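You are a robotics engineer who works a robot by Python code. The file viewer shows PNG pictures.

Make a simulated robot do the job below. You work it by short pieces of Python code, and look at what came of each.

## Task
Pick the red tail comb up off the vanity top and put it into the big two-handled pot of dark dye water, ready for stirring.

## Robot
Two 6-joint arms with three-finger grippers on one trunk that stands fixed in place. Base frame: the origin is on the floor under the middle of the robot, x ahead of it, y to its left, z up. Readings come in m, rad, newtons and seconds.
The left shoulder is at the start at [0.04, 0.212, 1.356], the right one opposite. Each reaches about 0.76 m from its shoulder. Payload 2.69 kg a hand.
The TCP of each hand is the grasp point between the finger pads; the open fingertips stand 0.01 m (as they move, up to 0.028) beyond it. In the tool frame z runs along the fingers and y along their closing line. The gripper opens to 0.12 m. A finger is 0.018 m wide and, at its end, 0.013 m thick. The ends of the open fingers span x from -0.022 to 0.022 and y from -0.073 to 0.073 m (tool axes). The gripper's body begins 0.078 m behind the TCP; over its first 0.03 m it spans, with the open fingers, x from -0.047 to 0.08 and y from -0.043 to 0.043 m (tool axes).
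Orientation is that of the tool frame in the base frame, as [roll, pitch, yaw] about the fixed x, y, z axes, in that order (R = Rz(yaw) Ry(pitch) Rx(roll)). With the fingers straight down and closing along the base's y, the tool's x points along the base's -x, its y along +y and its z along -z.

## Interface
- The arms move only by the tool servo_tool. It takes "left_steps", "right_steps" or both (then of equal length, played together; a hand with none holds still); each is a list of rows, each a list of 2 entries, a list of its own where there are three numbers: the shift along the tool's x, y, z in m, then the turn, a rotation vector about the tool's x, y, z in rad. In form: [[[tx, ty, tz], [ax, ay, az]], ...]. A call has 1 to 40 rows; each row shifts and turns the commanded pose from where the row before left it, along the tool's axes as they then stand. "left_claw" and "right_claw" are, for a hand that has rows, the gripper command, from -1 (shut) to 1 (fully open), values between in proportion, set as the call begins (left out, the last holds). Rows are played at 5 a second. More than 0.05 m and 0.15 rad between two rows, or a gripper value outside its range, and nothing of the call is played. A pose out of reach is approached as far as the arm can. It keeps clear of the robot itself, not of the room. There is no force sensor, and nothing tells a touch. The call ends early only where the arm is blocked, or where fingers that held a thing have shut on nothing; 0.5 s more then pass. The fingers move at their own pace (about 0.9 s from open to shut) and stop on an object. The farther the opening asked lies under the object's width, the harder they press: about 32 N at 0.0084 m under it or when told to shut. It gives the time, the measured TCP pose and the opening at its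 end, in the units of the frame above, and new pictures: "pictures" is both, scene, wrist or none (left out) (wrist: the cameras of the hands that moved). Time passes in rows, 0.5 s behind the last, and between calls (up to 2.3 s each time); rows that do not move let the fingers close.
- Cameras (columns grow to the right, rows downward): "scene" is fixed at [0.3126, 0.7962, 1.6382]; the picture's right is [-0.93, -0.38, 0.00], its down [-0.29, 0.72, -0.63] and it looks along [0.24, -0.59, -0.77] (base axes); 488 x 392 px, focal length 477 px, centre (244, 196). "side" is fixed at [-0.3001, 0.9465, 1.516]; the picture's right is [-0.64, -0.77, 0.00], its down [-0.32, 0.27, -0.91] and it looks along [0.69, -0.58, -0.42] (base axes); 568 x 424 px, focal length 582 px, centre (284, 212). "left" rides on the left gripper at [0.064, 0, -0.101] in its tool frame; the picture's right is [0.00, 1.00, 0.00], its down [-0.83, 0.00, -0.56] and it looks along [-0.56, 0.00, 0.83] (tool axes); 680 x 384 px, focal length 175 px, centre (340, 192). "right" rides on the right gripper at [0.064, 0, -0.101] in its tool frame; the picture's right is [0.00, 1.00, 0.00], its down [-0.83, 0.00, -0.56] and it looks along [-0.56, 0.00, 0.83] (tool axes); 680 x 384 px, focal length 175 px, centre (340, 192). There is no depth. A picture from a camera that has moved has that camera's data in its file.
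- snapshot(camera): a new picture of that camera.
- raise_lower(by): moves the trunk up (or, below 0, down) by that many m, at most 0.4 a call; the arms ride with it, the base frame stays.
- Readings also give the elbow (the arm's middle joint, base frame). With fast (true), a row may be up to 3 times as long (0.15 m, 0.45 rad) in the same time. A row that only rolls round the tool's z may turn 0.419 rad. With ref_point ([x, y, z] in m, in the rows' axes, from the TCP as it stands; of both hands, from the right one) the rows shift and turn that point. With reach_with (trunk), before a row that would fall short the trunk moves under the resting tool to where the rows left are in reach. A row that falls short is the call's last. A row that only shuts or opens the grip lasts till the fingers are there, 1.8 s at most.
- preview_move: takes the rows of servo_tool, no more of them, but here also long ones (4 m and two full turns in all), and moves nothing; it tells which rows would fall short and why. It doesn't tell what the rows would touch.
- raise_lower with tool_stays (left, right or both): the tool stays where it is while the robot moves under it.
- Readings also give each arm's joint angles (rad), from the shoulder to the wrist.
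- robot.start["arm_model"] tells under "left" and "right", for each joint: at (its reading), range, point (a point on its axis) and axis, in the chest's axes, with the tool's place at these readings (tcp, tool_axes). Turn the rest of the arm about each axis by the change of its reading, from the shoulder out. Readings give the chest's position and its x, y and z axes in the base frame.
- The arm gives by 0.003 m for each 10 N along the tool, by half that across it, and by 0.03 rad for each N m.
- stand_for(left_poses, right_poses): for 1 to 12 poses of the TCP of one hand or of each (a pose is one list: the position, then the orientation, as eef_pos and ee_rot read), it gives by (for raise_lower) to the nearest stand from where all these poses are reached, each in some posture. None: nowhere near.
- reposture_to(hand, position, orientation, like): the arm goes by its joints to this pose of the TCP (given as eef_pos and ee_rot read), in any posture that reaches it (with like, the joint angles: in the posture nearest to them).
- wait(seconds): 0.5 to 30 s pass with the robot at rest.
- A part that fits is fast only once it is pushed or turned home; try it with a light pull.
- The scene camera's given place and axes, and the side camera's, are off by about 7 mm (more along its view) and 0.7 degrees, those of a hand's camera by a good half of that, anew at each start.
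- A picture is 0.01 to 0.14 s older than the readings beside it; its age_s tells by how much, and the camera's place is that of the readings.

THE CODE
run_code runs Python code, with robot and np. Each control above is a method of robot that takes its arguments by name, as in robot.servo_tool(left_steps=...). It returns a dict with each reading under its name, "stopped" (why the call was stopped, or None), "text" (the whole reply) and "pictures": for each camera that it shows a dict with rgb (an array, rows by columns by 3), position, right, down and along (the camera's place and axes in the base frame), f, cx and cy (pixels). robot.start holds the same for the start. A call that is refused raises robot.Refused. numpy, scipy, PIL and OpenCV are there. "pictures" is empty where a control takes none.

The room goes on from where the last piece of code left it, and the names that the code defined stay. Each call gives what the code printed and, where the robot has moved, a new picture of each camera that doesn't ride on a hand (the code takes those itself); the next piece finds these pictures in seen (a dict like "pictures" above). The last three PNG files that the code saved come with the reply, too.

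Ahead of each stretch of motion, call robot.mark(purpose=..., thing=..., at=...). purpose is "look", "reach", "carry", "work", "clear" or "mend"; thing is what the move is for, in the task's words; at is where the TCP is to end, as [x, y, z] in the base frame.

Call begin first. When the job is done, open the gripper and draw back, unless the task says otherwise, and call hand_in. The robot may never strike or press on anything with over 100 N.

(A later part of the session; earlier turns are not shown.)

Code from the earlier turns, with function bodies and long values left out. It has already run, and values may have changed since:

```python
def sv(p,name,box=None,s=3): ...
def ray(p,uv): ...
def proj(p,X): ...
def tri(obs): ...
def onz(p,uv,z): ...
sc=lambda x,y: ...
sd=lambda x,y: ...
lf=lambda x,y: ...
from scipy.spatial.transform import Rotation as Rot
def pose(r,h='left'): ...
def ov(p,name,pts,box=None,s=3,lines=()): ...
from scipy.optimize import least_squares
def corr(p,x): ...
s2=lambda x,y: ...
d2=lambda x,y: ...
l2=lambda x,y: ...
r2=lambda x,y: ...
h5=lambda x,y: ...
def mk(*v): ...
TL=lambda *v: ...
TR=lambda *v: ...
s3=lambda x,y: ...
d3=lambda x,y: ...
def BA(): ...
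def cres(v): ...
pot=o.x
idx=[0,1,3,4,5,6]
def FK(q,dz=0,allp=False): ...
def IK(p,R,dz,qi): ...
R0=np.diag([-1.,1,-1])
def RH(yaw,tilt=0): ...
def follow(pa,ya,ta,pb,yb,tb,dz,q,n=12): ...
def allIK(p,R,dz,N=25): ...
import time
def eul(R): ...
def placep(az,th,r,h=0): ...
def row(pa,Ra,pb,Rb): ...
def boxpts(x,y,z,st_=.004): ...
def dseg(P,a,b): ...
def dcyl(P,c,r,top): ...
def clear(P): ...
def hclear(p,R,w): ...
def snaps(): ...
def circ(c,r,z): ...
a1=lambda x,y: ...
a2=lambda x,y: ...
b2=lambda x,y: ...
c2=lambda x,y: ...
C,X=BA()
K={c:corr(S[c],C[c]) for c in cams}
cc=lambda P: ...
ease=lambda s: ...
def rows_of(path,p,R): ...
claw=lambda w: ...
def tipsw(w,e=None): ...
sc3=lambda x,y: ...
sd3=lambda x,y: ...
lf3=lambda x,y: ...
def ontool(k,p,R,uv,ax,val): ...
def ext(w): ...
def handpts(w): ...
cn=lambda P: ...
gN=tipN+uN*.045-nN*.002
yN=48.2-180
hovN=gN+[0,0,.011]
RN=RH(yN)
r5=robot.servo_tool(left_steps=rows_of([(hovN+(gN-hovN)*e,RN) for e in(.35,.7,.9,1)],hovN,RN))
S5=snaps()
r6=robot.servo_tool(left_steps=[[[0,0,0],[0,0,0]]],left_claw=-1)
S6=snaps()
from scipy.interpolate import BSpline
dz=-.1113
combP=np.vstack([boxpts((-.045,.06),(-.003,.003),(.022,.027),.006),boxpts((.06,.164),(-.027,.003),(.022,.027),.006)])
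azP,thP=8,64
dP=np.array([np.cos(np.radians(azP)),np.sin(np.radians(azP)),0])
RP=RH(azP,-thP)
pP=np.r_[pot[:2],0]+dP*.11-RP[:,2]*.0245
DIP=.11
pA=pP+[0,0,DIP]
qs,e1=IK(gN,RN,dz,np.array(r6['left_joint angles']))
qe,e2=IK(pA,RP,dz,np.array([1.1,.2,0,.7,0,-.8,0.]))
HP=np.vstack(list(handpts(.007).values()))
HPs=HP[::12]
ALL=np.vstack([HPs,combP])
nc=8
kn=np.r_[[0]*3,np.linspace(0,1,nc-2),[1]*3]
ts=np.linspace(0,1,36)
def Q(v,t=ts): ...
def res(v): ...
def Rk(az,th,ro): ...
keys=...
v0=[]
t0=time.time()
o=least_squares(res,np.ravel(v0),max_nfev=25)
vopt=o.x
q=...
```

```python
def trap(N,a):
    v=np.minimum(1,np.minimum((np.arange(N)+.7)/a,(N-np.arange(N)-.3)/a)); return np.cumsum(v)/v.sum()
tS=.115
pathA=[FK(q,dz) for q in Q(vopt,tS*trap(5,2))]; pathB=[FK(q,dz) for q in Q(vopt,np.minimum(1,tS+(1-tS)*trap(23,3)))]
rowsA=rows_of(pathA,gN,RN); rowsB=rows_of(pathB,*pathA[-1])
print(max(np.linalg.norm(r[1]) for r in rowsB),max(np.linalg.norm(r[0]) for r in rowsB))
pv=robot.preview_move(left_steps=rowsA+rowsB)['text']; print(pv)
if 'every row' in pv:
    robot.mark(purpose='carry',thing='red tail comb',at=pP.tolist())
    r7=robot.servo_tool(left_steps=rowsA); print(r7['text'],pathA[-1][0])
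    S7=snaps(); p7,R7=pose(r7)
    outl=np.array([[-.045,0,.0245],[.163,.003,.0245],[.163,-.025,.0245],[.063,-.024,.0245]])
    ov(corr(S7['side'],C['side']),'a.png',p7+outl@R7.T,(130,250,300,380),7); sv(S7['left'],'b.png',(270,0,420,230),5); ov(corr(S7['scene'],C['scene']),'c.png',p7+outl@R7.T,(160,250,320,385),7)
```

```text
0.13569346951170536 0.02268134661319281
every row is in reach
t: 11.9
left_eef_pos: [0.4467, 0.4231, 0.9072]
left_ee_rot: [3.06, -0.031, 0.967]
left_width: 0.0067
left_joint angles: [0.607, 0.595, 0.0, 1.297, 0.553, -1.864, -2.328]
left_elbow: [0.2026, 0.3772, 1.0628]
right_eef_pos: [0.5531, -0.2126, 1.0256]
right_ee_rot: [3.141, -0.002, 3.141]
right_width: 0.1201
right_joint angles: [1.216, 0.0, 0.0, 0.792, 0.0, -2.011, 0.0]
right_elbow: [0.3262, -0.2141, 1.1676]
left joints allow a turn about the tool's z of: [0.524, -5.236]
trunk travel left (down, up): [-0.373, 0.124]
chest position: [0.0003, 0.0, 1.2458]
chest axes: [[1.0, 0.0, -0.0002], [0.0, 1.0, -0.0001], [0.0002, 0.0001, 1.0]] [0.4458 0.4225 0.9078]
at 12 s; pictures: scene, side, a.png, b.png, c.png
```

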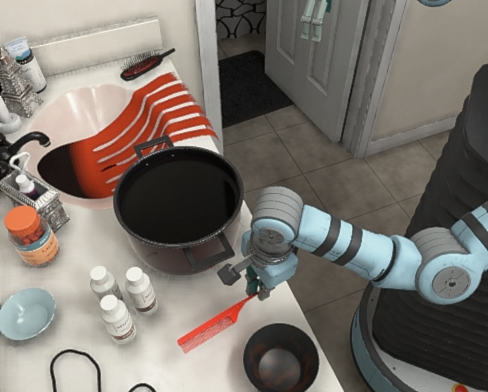

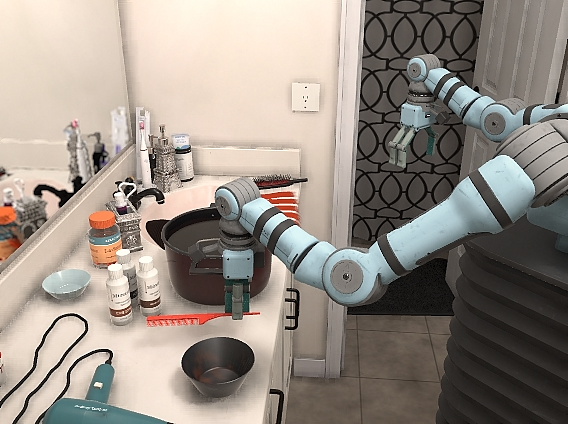

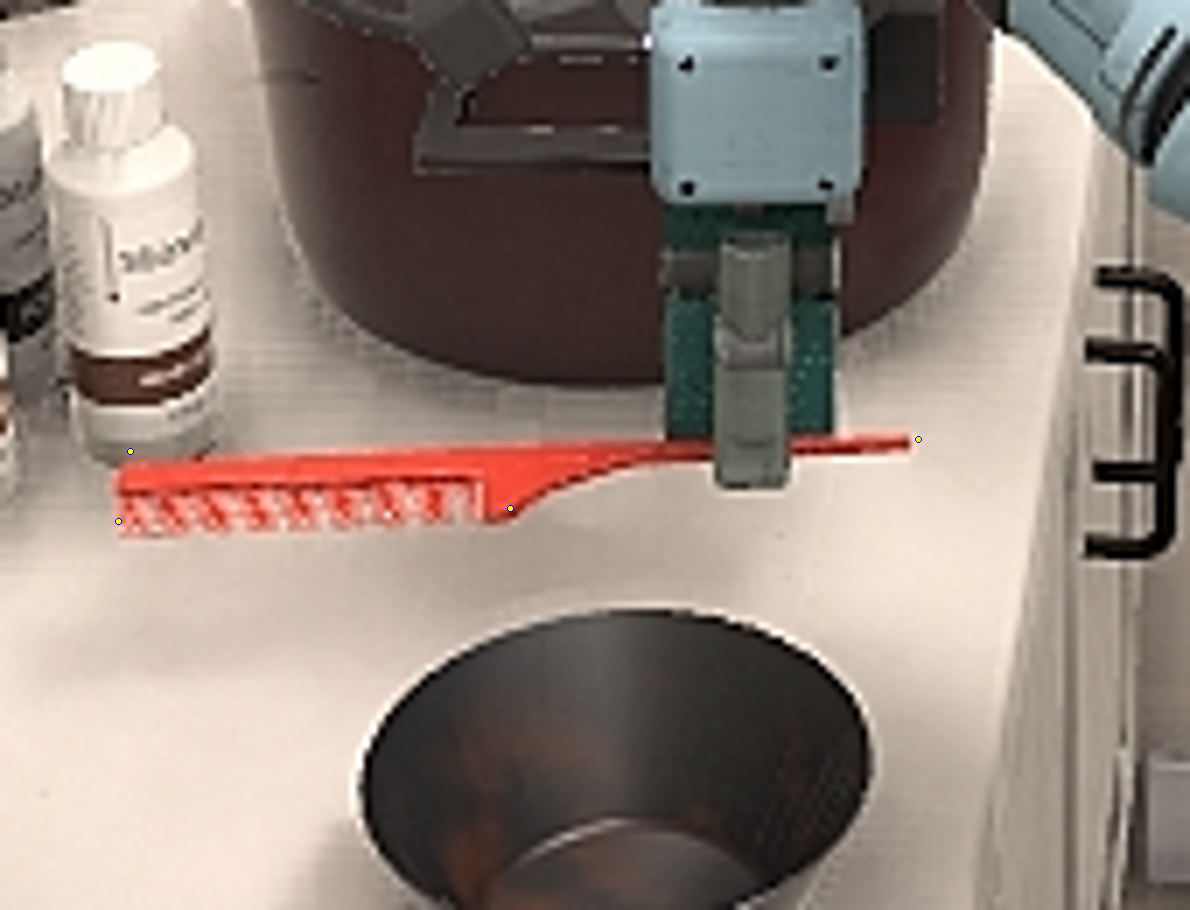

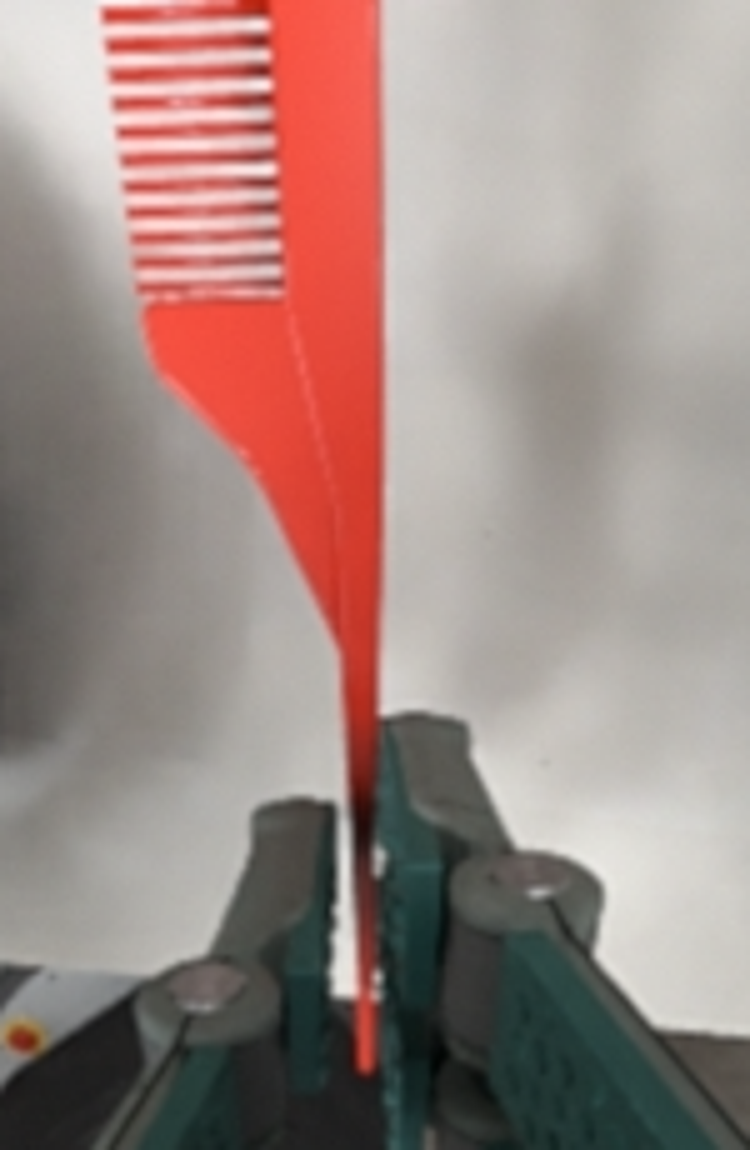

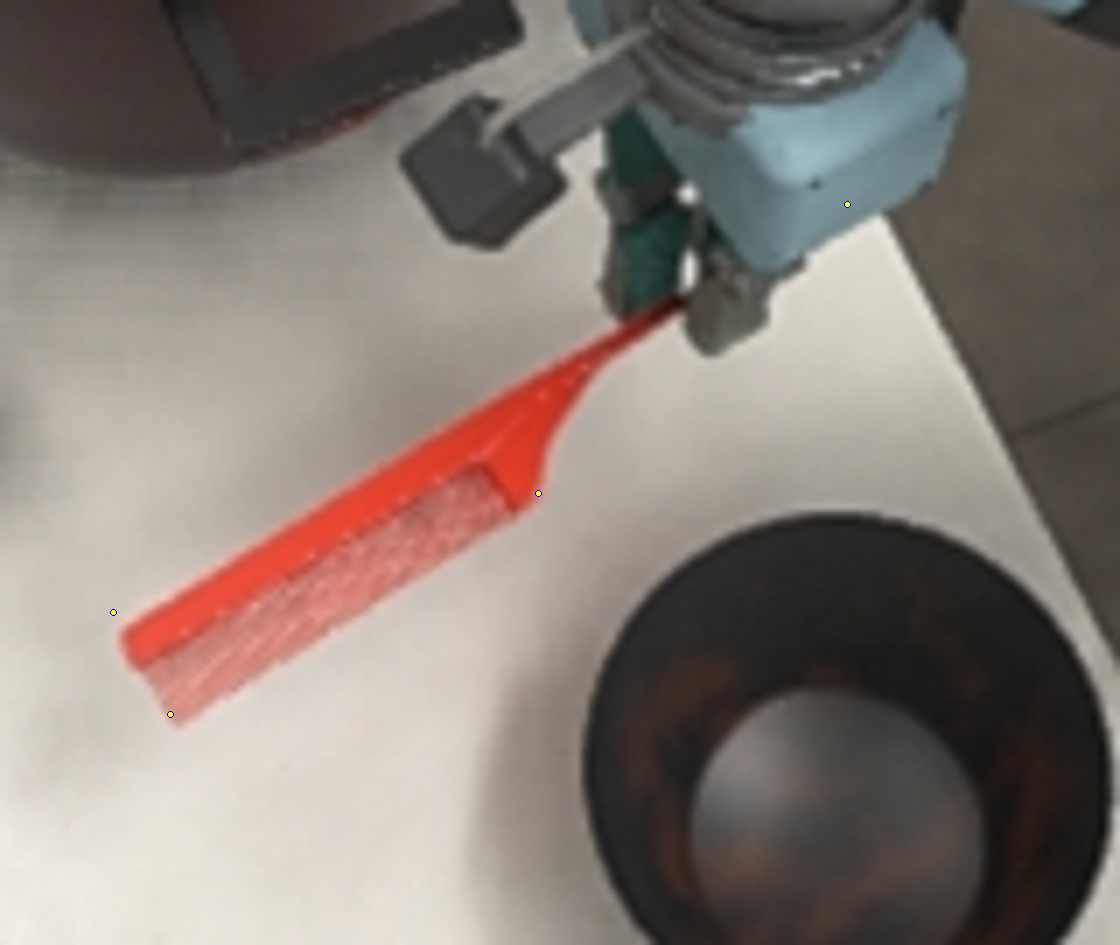

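```python
r8=robot.servo_tool(left_steps=rowsB); print(r8['text'],pA,eul(RP))
S8=snaps(); p8,R8=pose(r8)
ov(corr(S8['side'],C['side']),'a.png',p8+outl@R8.T,(130,110,320,310),6); ov(corr(S8['left'],C['left']),'b.png',[],None,2,[circ(pot,pot[3],pot[2])[:22],circ(pot,pot[3],pot[2])[-18:]]); ov(corr(S8['scene'],C['scene']),'c.png',p8+outl@R8.T,(70,80,290,290),5)
```

```text
t: 17.1
left_eef_pos: [0.7418, 0.3358, 1.0971]
left_ee_rot: [3.138, 1.116, -3.0]
left_width: 0.0067
left_joint angles: [1.134, 0.195, 0.0, 0.733, 0.098, -0.756, -0.014]
left_elbow: [0.3109, 0.2719, 1.1478]
right_eef_pos: [0.5532, -0.2126, 1.0256]
right_ee_rot: [3.141, -0.002, 3.141]
right_width: 0.1201
right_joint angles: [1.216, 0.0, 0.0, 0.792, 0.0, -2.011, 0.0]
right_elbow: [0.3262, -0.2141, 1.1676]
left joints allow a turn about the tool's z of: [2.967, -2.967]
trunk travel left (down, up): [-0.373, 0.124]
chest position: [0.0004, 0.0, 1.2458]
chest axes: [[1.0, 0.0, -0.0002], [0.0, 1.0, -0.0001], [0.0002, 0.0001, 1.0]] [0.7416 0.3351 1.0982] [3.1415926535897927, 1.1170107212763707, -3.001966313430247]
at 17 s; pictures: scene, side, a.png, b.png, c.png
```

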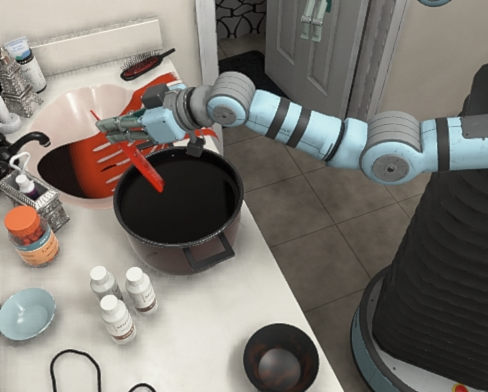

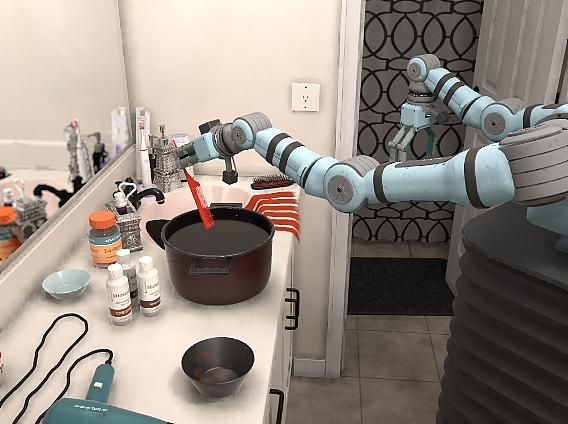

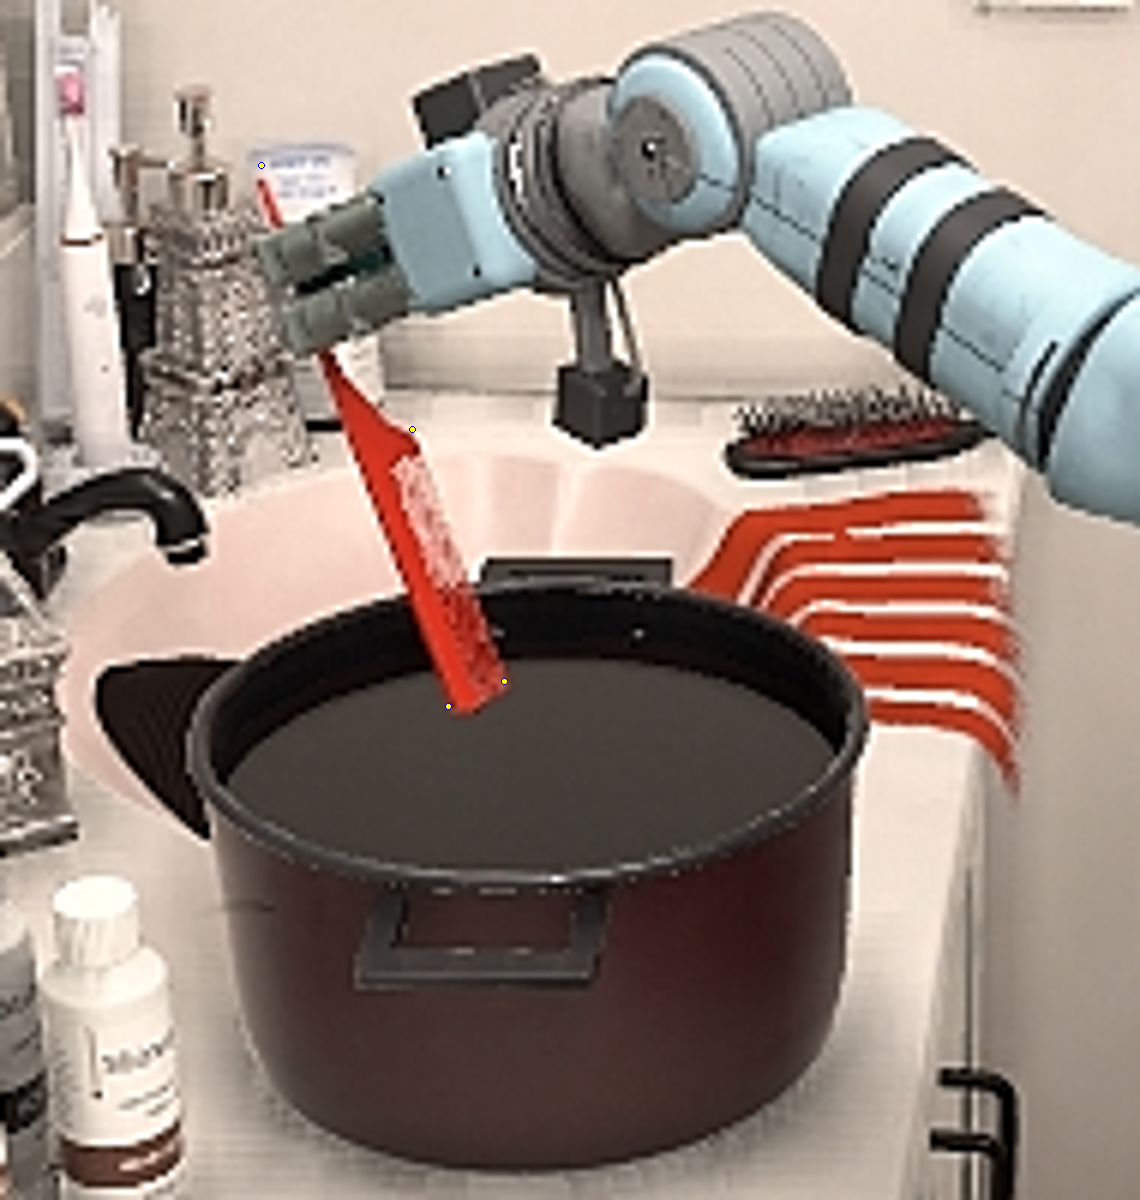

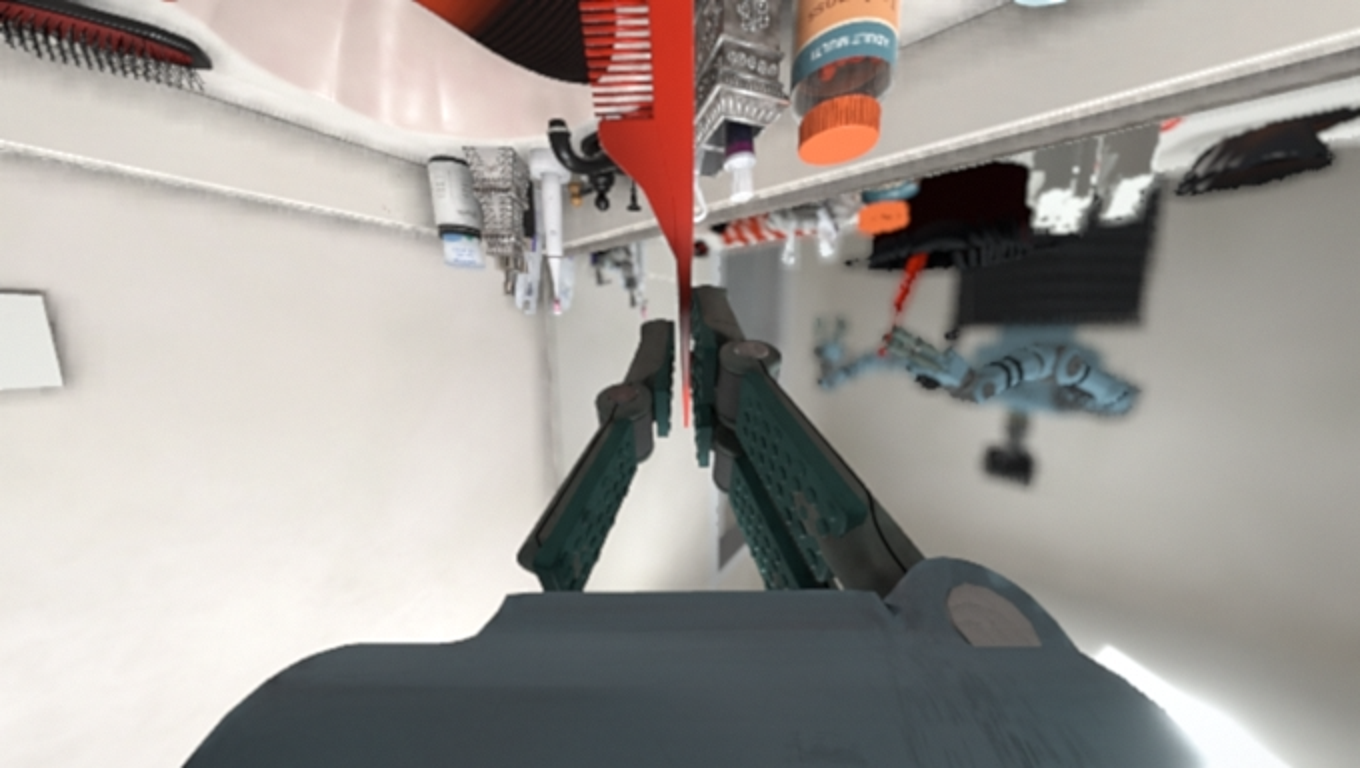

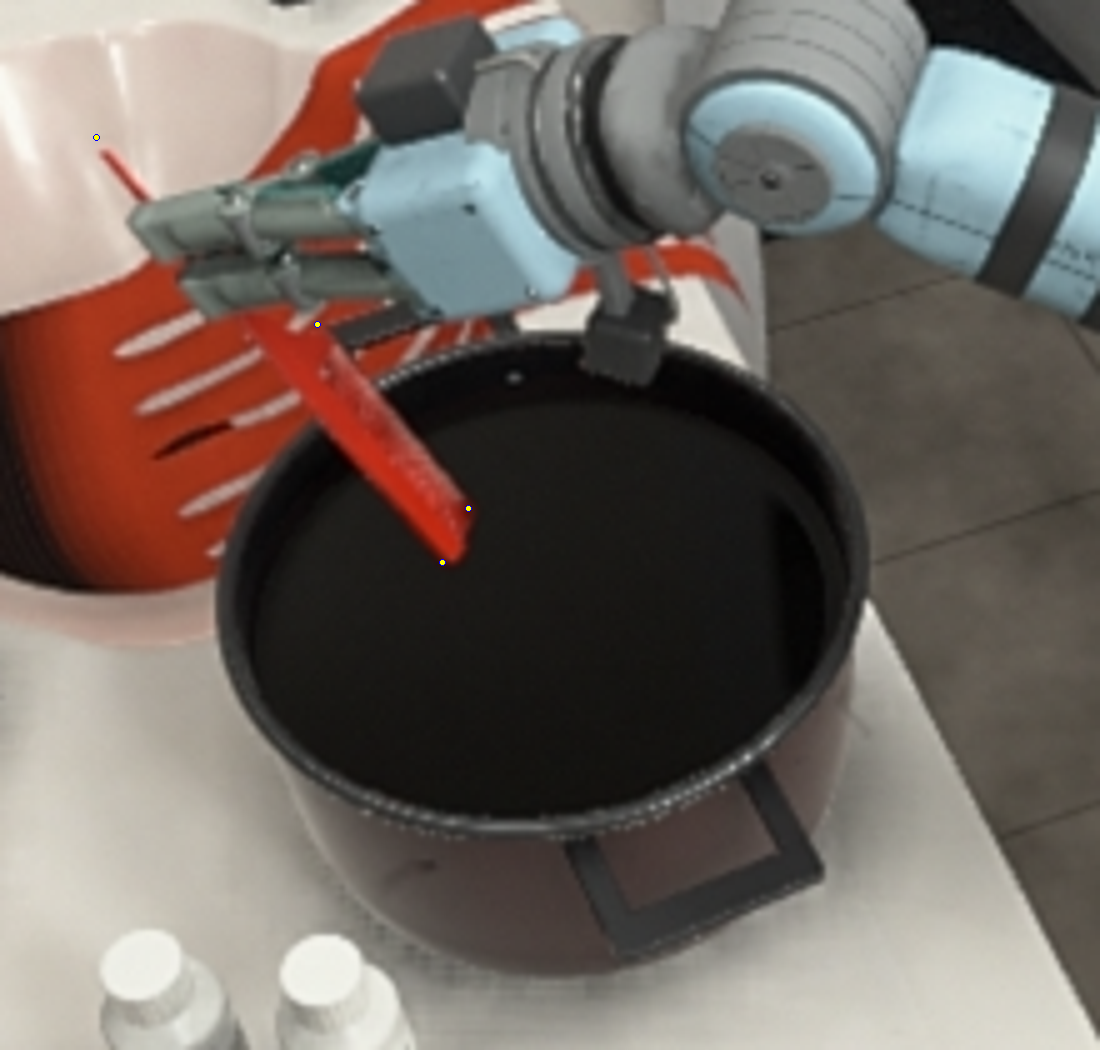

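```python
foot,e_=tri([(K['side'],(130+460/6,110+717/6)),(K['scene'],(70+453/5,80+566/5))]); print(foot,e_,np.linalg.norm(foot[:2]-pot[:2]))
by=float(np.clip(.828-foot[2],-.113,-.105)); print(by,hclear(p8+[0,0,by],R8,.007))
robot.mark(purpose='carry',thing='red tail comb',at=(pA+[0,0,by]).tolist())
r9=robot.raise_lower(by=by); print(r9['text'])
S9=snaps(); p9,R9=pose(r9)
sv(S9['side'],'a.png',(130,130,320,310),6); sv(S9['left'],'b.png',None,2); sv(S9['scene'],'c.png',(70,100,290,290),5)
```

```text
[0.6903 0.3284 0.9351] [array([-0., -0.]), array([ 0. , -0.1])] 0.03626443542825564
-0.10708360131596939 {'pot': 0.012, 'handle': 0.059, 'bowl': 0.231, 'bottles': 0.125, 'water': 0.031}
t: 18.9
left_eef_pos: [0.7418, 0.3345, 0.9921]
left_ee_rot: [3.136, 1.116, -3.002]
left_width: 0.0067
left_joint angles: [1.138, 0.195, 0.0, 0.737, 0.096, -0.763, -0.014]
left_elbow: [0.3126, 0.2688, 1.0436]
right_eef_pos: [0.5527, -0.2116, 0.9205]
right_ee_rot: [3.141, 0.0, 3.141]
right_width: 0.1201
right_joint angles: [1.223, 0.0, 0.0, 0.787, 0.0, -2.011, 0.0]
right_elbow: [0.3292, -0.2128, 1.0652]
trunk travel left (down, up): [-0.266, 0.232]
chest position: [0.0003, 0.0008, 1.1387]
chest axes: [[1.0, 0.0, -0.0001], [0.0, 1.0, 0.0], [0.0001, 0.0, 1.0]]
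at 19 s; pictures: scene, side, a.png, b.png, c.png
```

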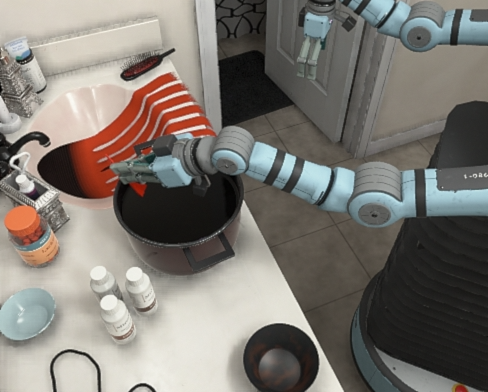

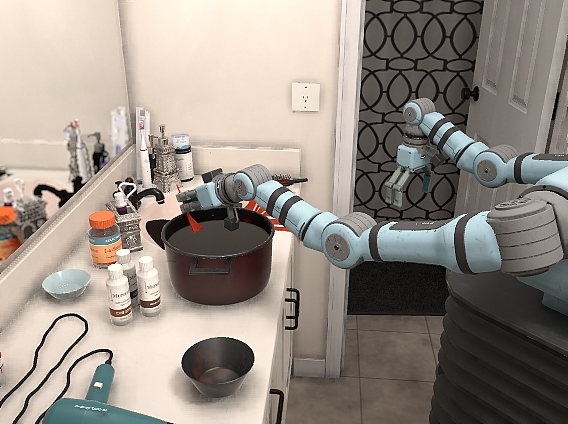

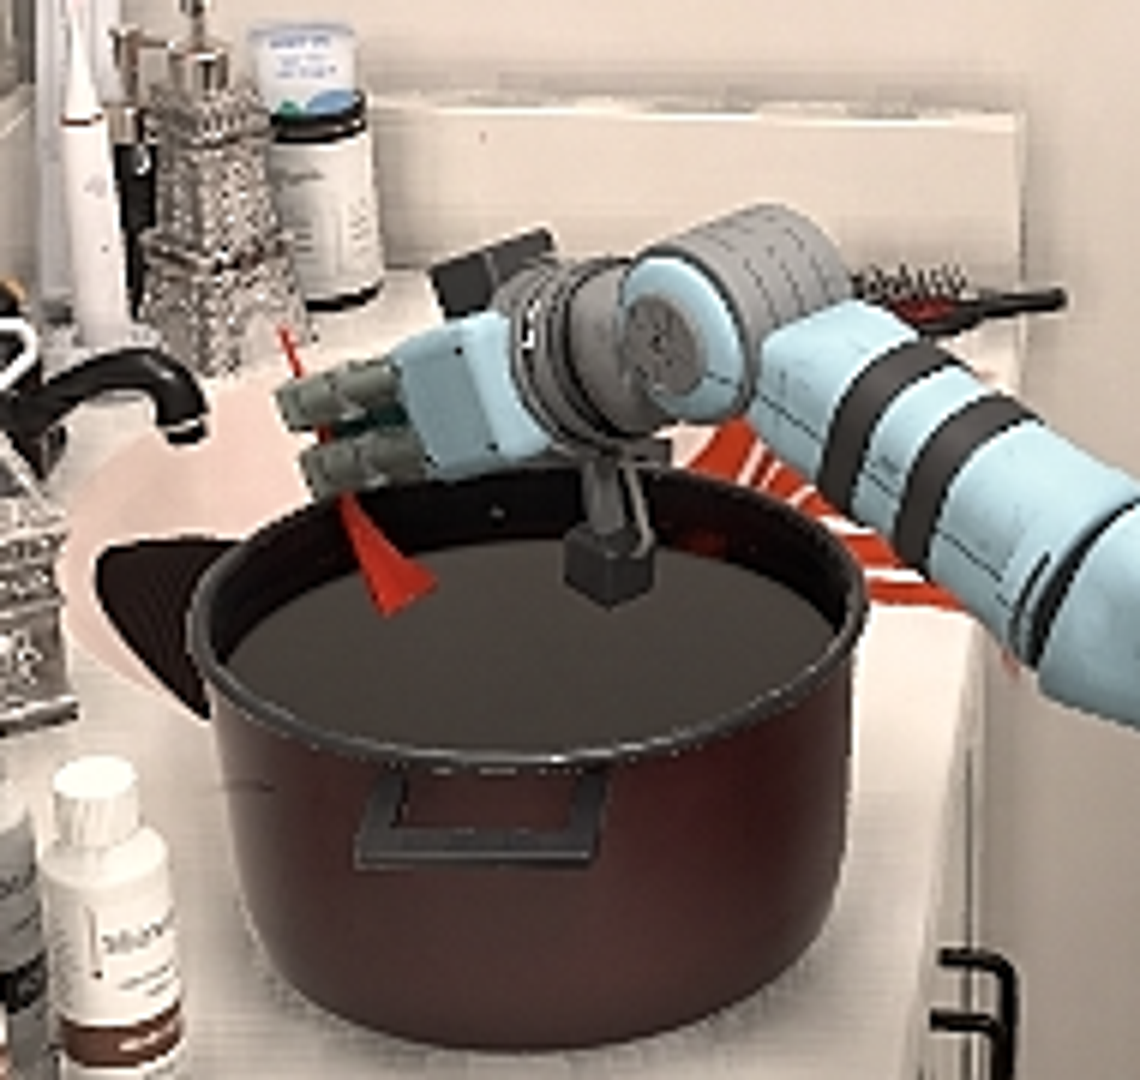

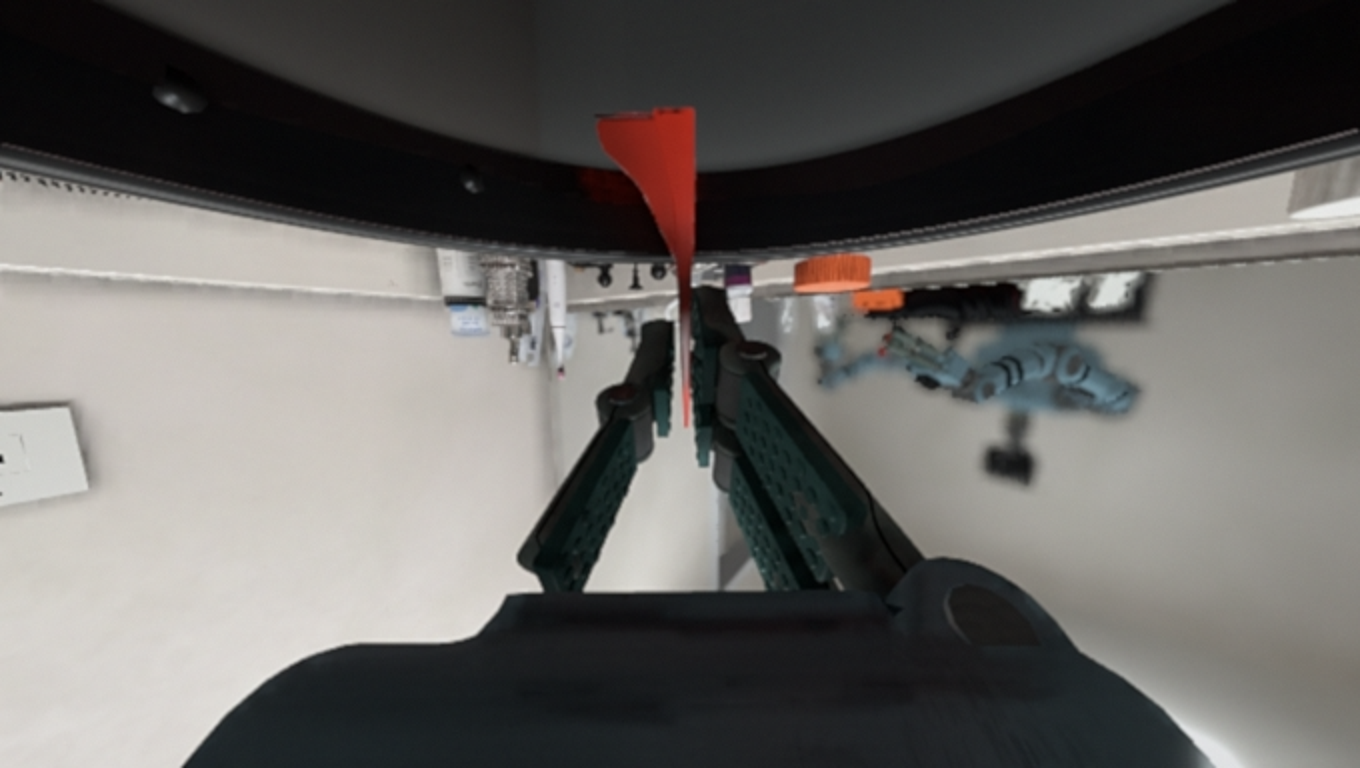

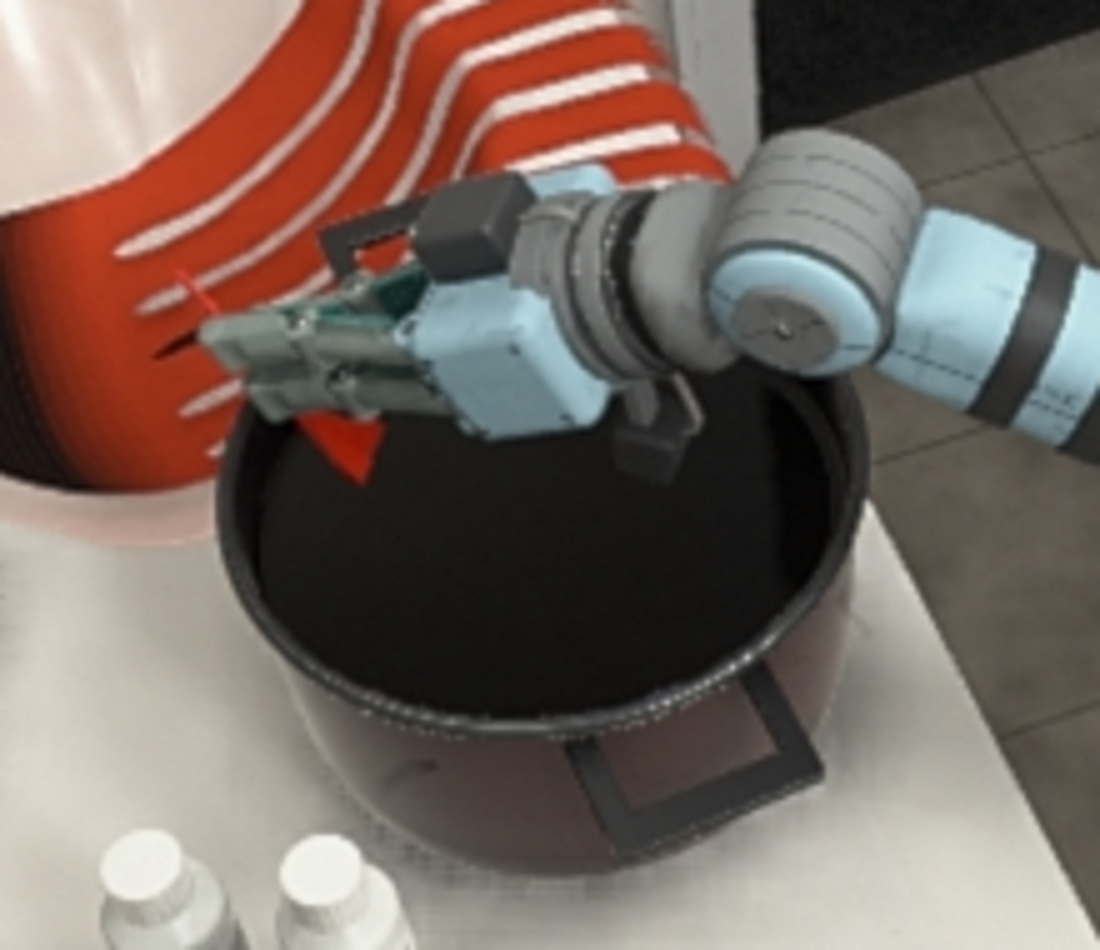

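```python
pc=pA+[0,0,by]; pS=pc+dP*.004+[0,0,-.0045]
print(hclear(p9+(pS-pc),RP,.007),hclear(p9+(pS-pc),RP,.03))
robot.mark(purpose='carry',thing='red tail comb',at=pS.tolist())
r10=robot.servo_tool(left_steps=rows_of([(pc+(pS-pc)*e,RP) for e in(.6,1)],pc,RP)); print(r10['left_eef_pos'],r10['left_width'],r10['stopped'])
robot.mark(purpose='clear',thing='red tail comb',at=pS.tolist())
r11=robot.servo_tool(left_steps=[[[0,0,0],[0,0,0]]],left_claw=claw(.03)); print(r11['text'])
S11=snaps(); p11,R11=pose(r11)
sv(S11['side'],'a.png',(130,130,320,310),6); sv(S11['left'],'b.png',None,2); sv(S11['scene'],'c.png',(70,100,290,290),5)
```

```text
{'pot': 0.008, 'handle': 0.06, 'bowl': 0.231, 'bottles': 0.125, 'water': 0.028} {'pot': 0.006, 'handle': 0.06, 'bowl': 0.231, 'bottles': 0.125, 'water': 0.028}
[0.7466, 0.3353, 0.9862] 0.0067 None
t: 20.5
left_eef_pos: [0.747, 0.3356, 0.9862]
left_ee_rot: [3.138, 1.116, -3.002]
left_width: 0.0302
left_joint angles: [1.161, 0.194, 0.0, 0.661, 0.099, -0.712, -0.024]
left_elbow: [0.3175, 0.2679, 1.048]
right_eef_pos: [0.5529, -0.2114, 0.9188]
right_ee_rot: [3.141, -0.002, 3.141]
right_width: 0.1201
right_joint angles: [1.222, 0.0, 0.0, 0.787, 0.0, -2.009, 0.0]
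right_elbow: [0.3292, -0.2128, 1.0652]
left joints allow a turn about the tool's z of: [2.967, -2.967]
trunk travel left (down, up): [-0.266, 0.232]
chest position: [0.0004, 0.0009, 1.1388]
chest axes: [[1.0, 0.0, -0.0003], [0.0, 1.0, -0.0001], [0.0003, 0.0001, 1.0]]
at 21 s; pictures: scene, side, a.png, b.png, c.png
```

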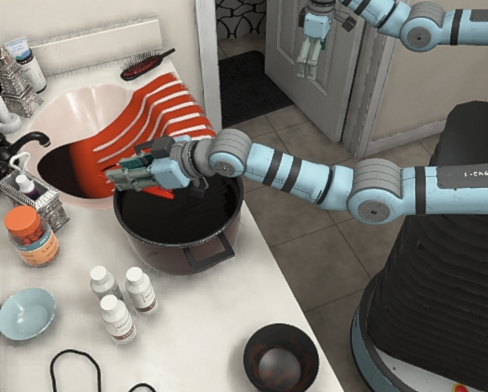

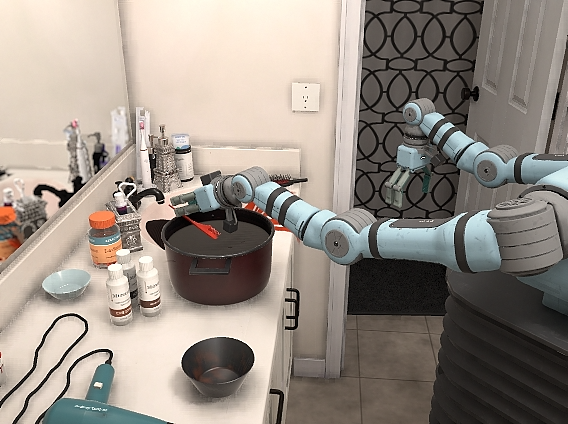

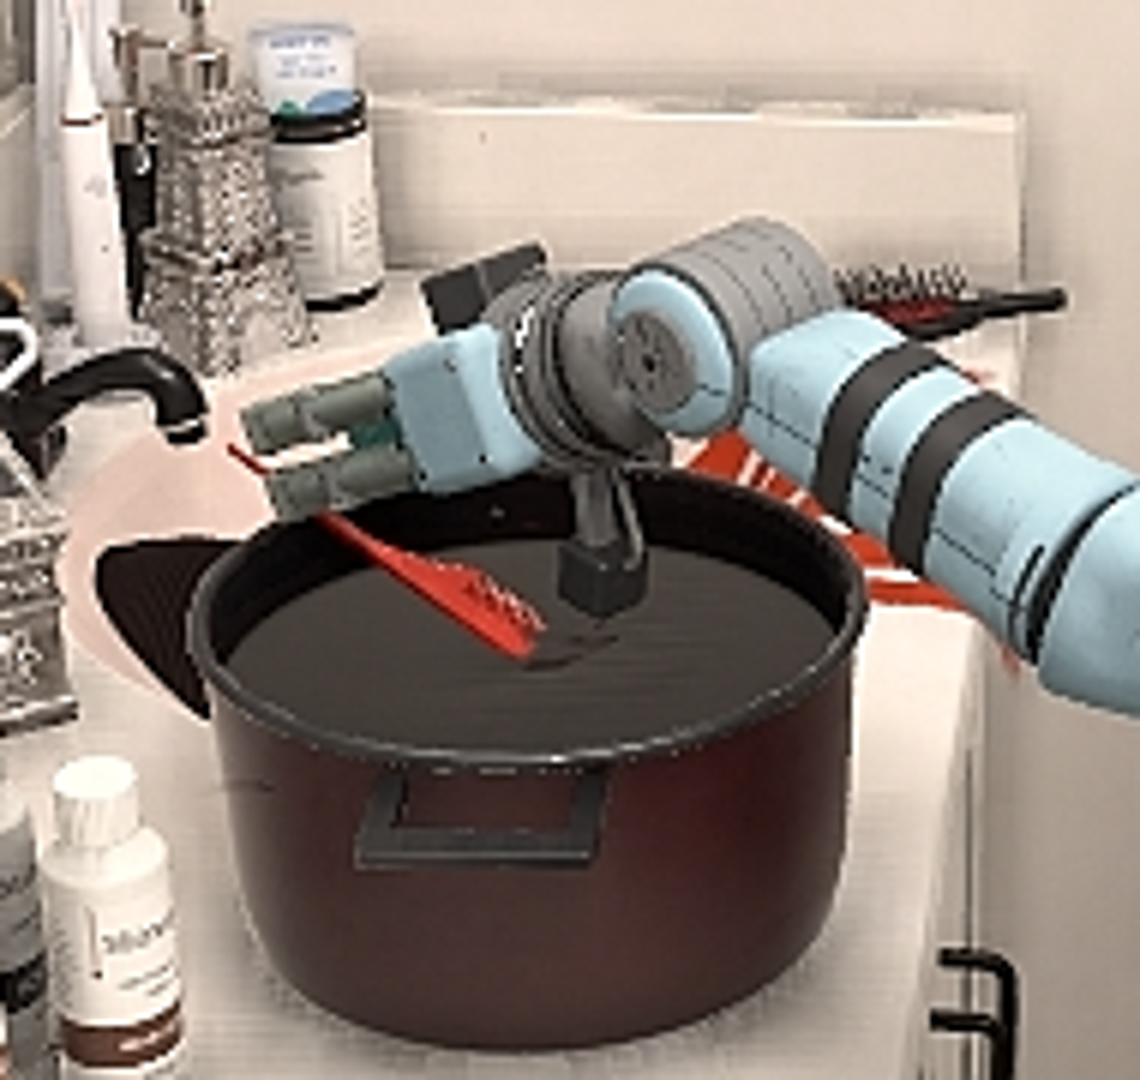

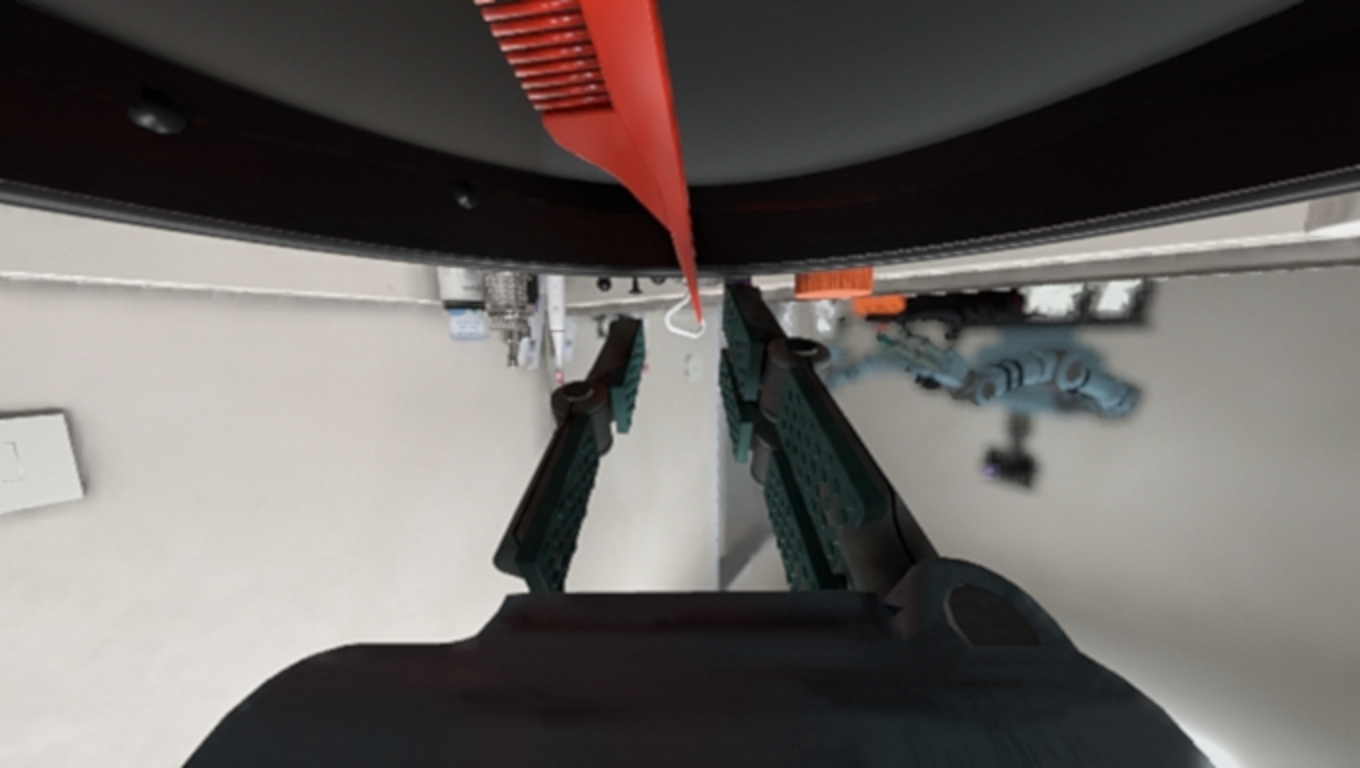

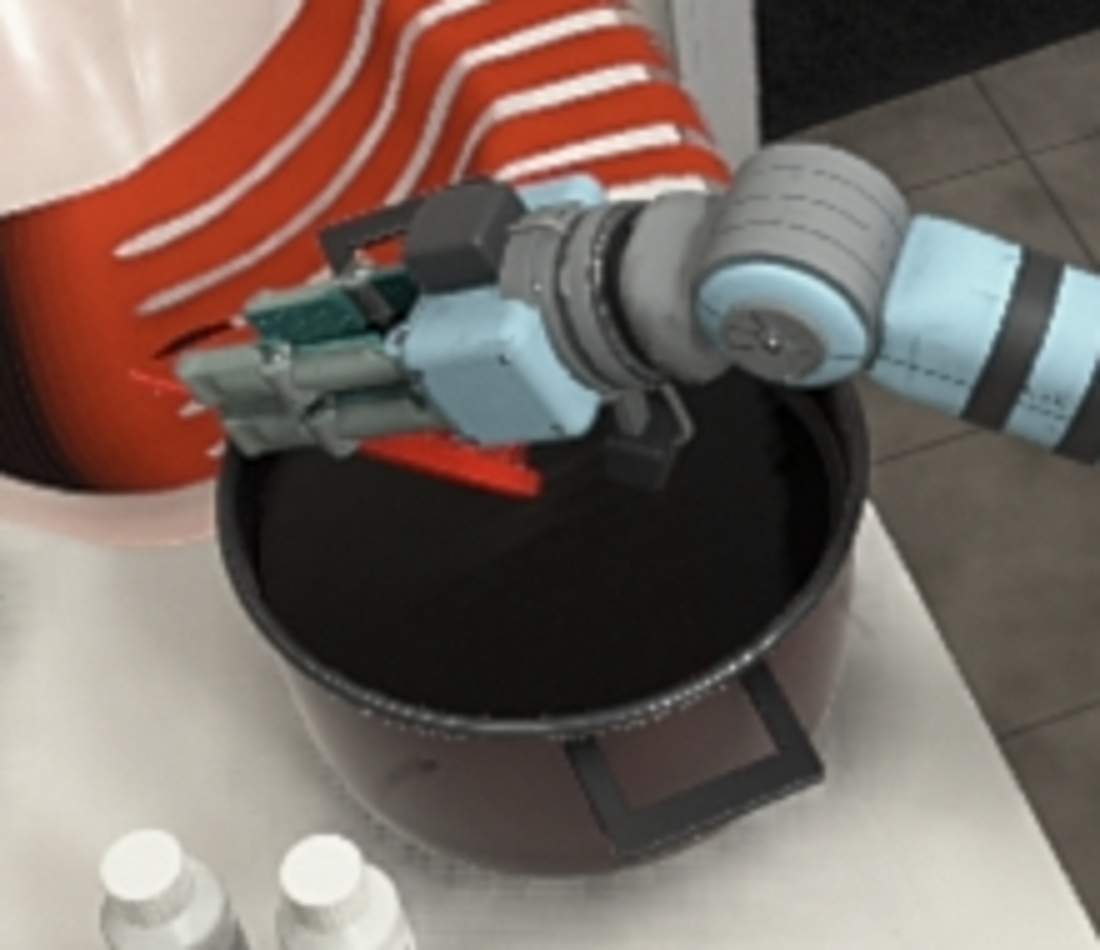

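```python
print([hclear(p11,R11,w)['pot'] for w in(.03,.045,.06,.08,.12)])
pE=pS-dP*.13+[0,0,.15]
path=[(pS-dP*.13*e**1.6+[0,0,.15*(1-(1-e)**1.5)],RP) for e in trap(9,2)]
cl=[min(hclear(p,R,w)['pot'] for w in(.03,.06,.12)) for p,R in path]; print(cl)
rows=rows_of(path,pS,RP); pv=robot.preview_move(left_steps=rows)['text']; print(pv)
if 'every row' in pv and min(cl)>.01 and min(hclear(p11,R11,w)['pot'] for w in(.045,.06,.08))>=.003:
    robot.mark(purpose='clear',thing='red tail comb',at=pE.tolist())
    r12=robot.servo_tool(left_steps=rows,left_claw=1); print(r12['text'])
    S12=snaps()
    sv(S12['side'],'a.png',(130,130,320,310),6); sv(S12['left'],'b.png',None,2); sv(S12['scene'],'c.png',(70,100,290,290),5)
```

```text
[0.004, 0.004, 0.005, 0.006, 0.012]
[0.015, 0.04, 0.069, 0.092, 0.105, 0.119, 0.134, 0.144, 0.148]
every row is in reach
t: 24.3
left_eef_pos: [0.6159, 0.3167, 1.1368]
left_ee_rot: [3.138, 1.114, -3.003]
left_width: 0.1202
left_joint angles: [1.065, 0.262, 0.0, 1.67, 0.133, -1.623, 0.08]
left_elbow: [0.3001, 0.2865, 1.0251]
right_eef_pos: [0.553, -0.2115, 0.9185]
right_ee_rot: [3.141, -0.002, 3.141]
right_width: 0.1201
right_joint angles: [1.22, 0.0, 0.0, 0.787, 0.0, -2.009, 0.0]
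right_elbow: [0.3292, -0.2128, 1.0652]
left joints allow a turn about the tool's z of: [2.967, -2.793]
trunk travel left (down, up): [-0.266, 0.232]
chest position: [0.0006, 0.0008, 1.1388]
chest axes: [[1.0, 0.0, -0.0004], [0.0, 1.0, -0.0001], [0.0004, 0.0001, 1.0]]
at 24 s; pictures: scene, side, a.png, b.png, c.png
```

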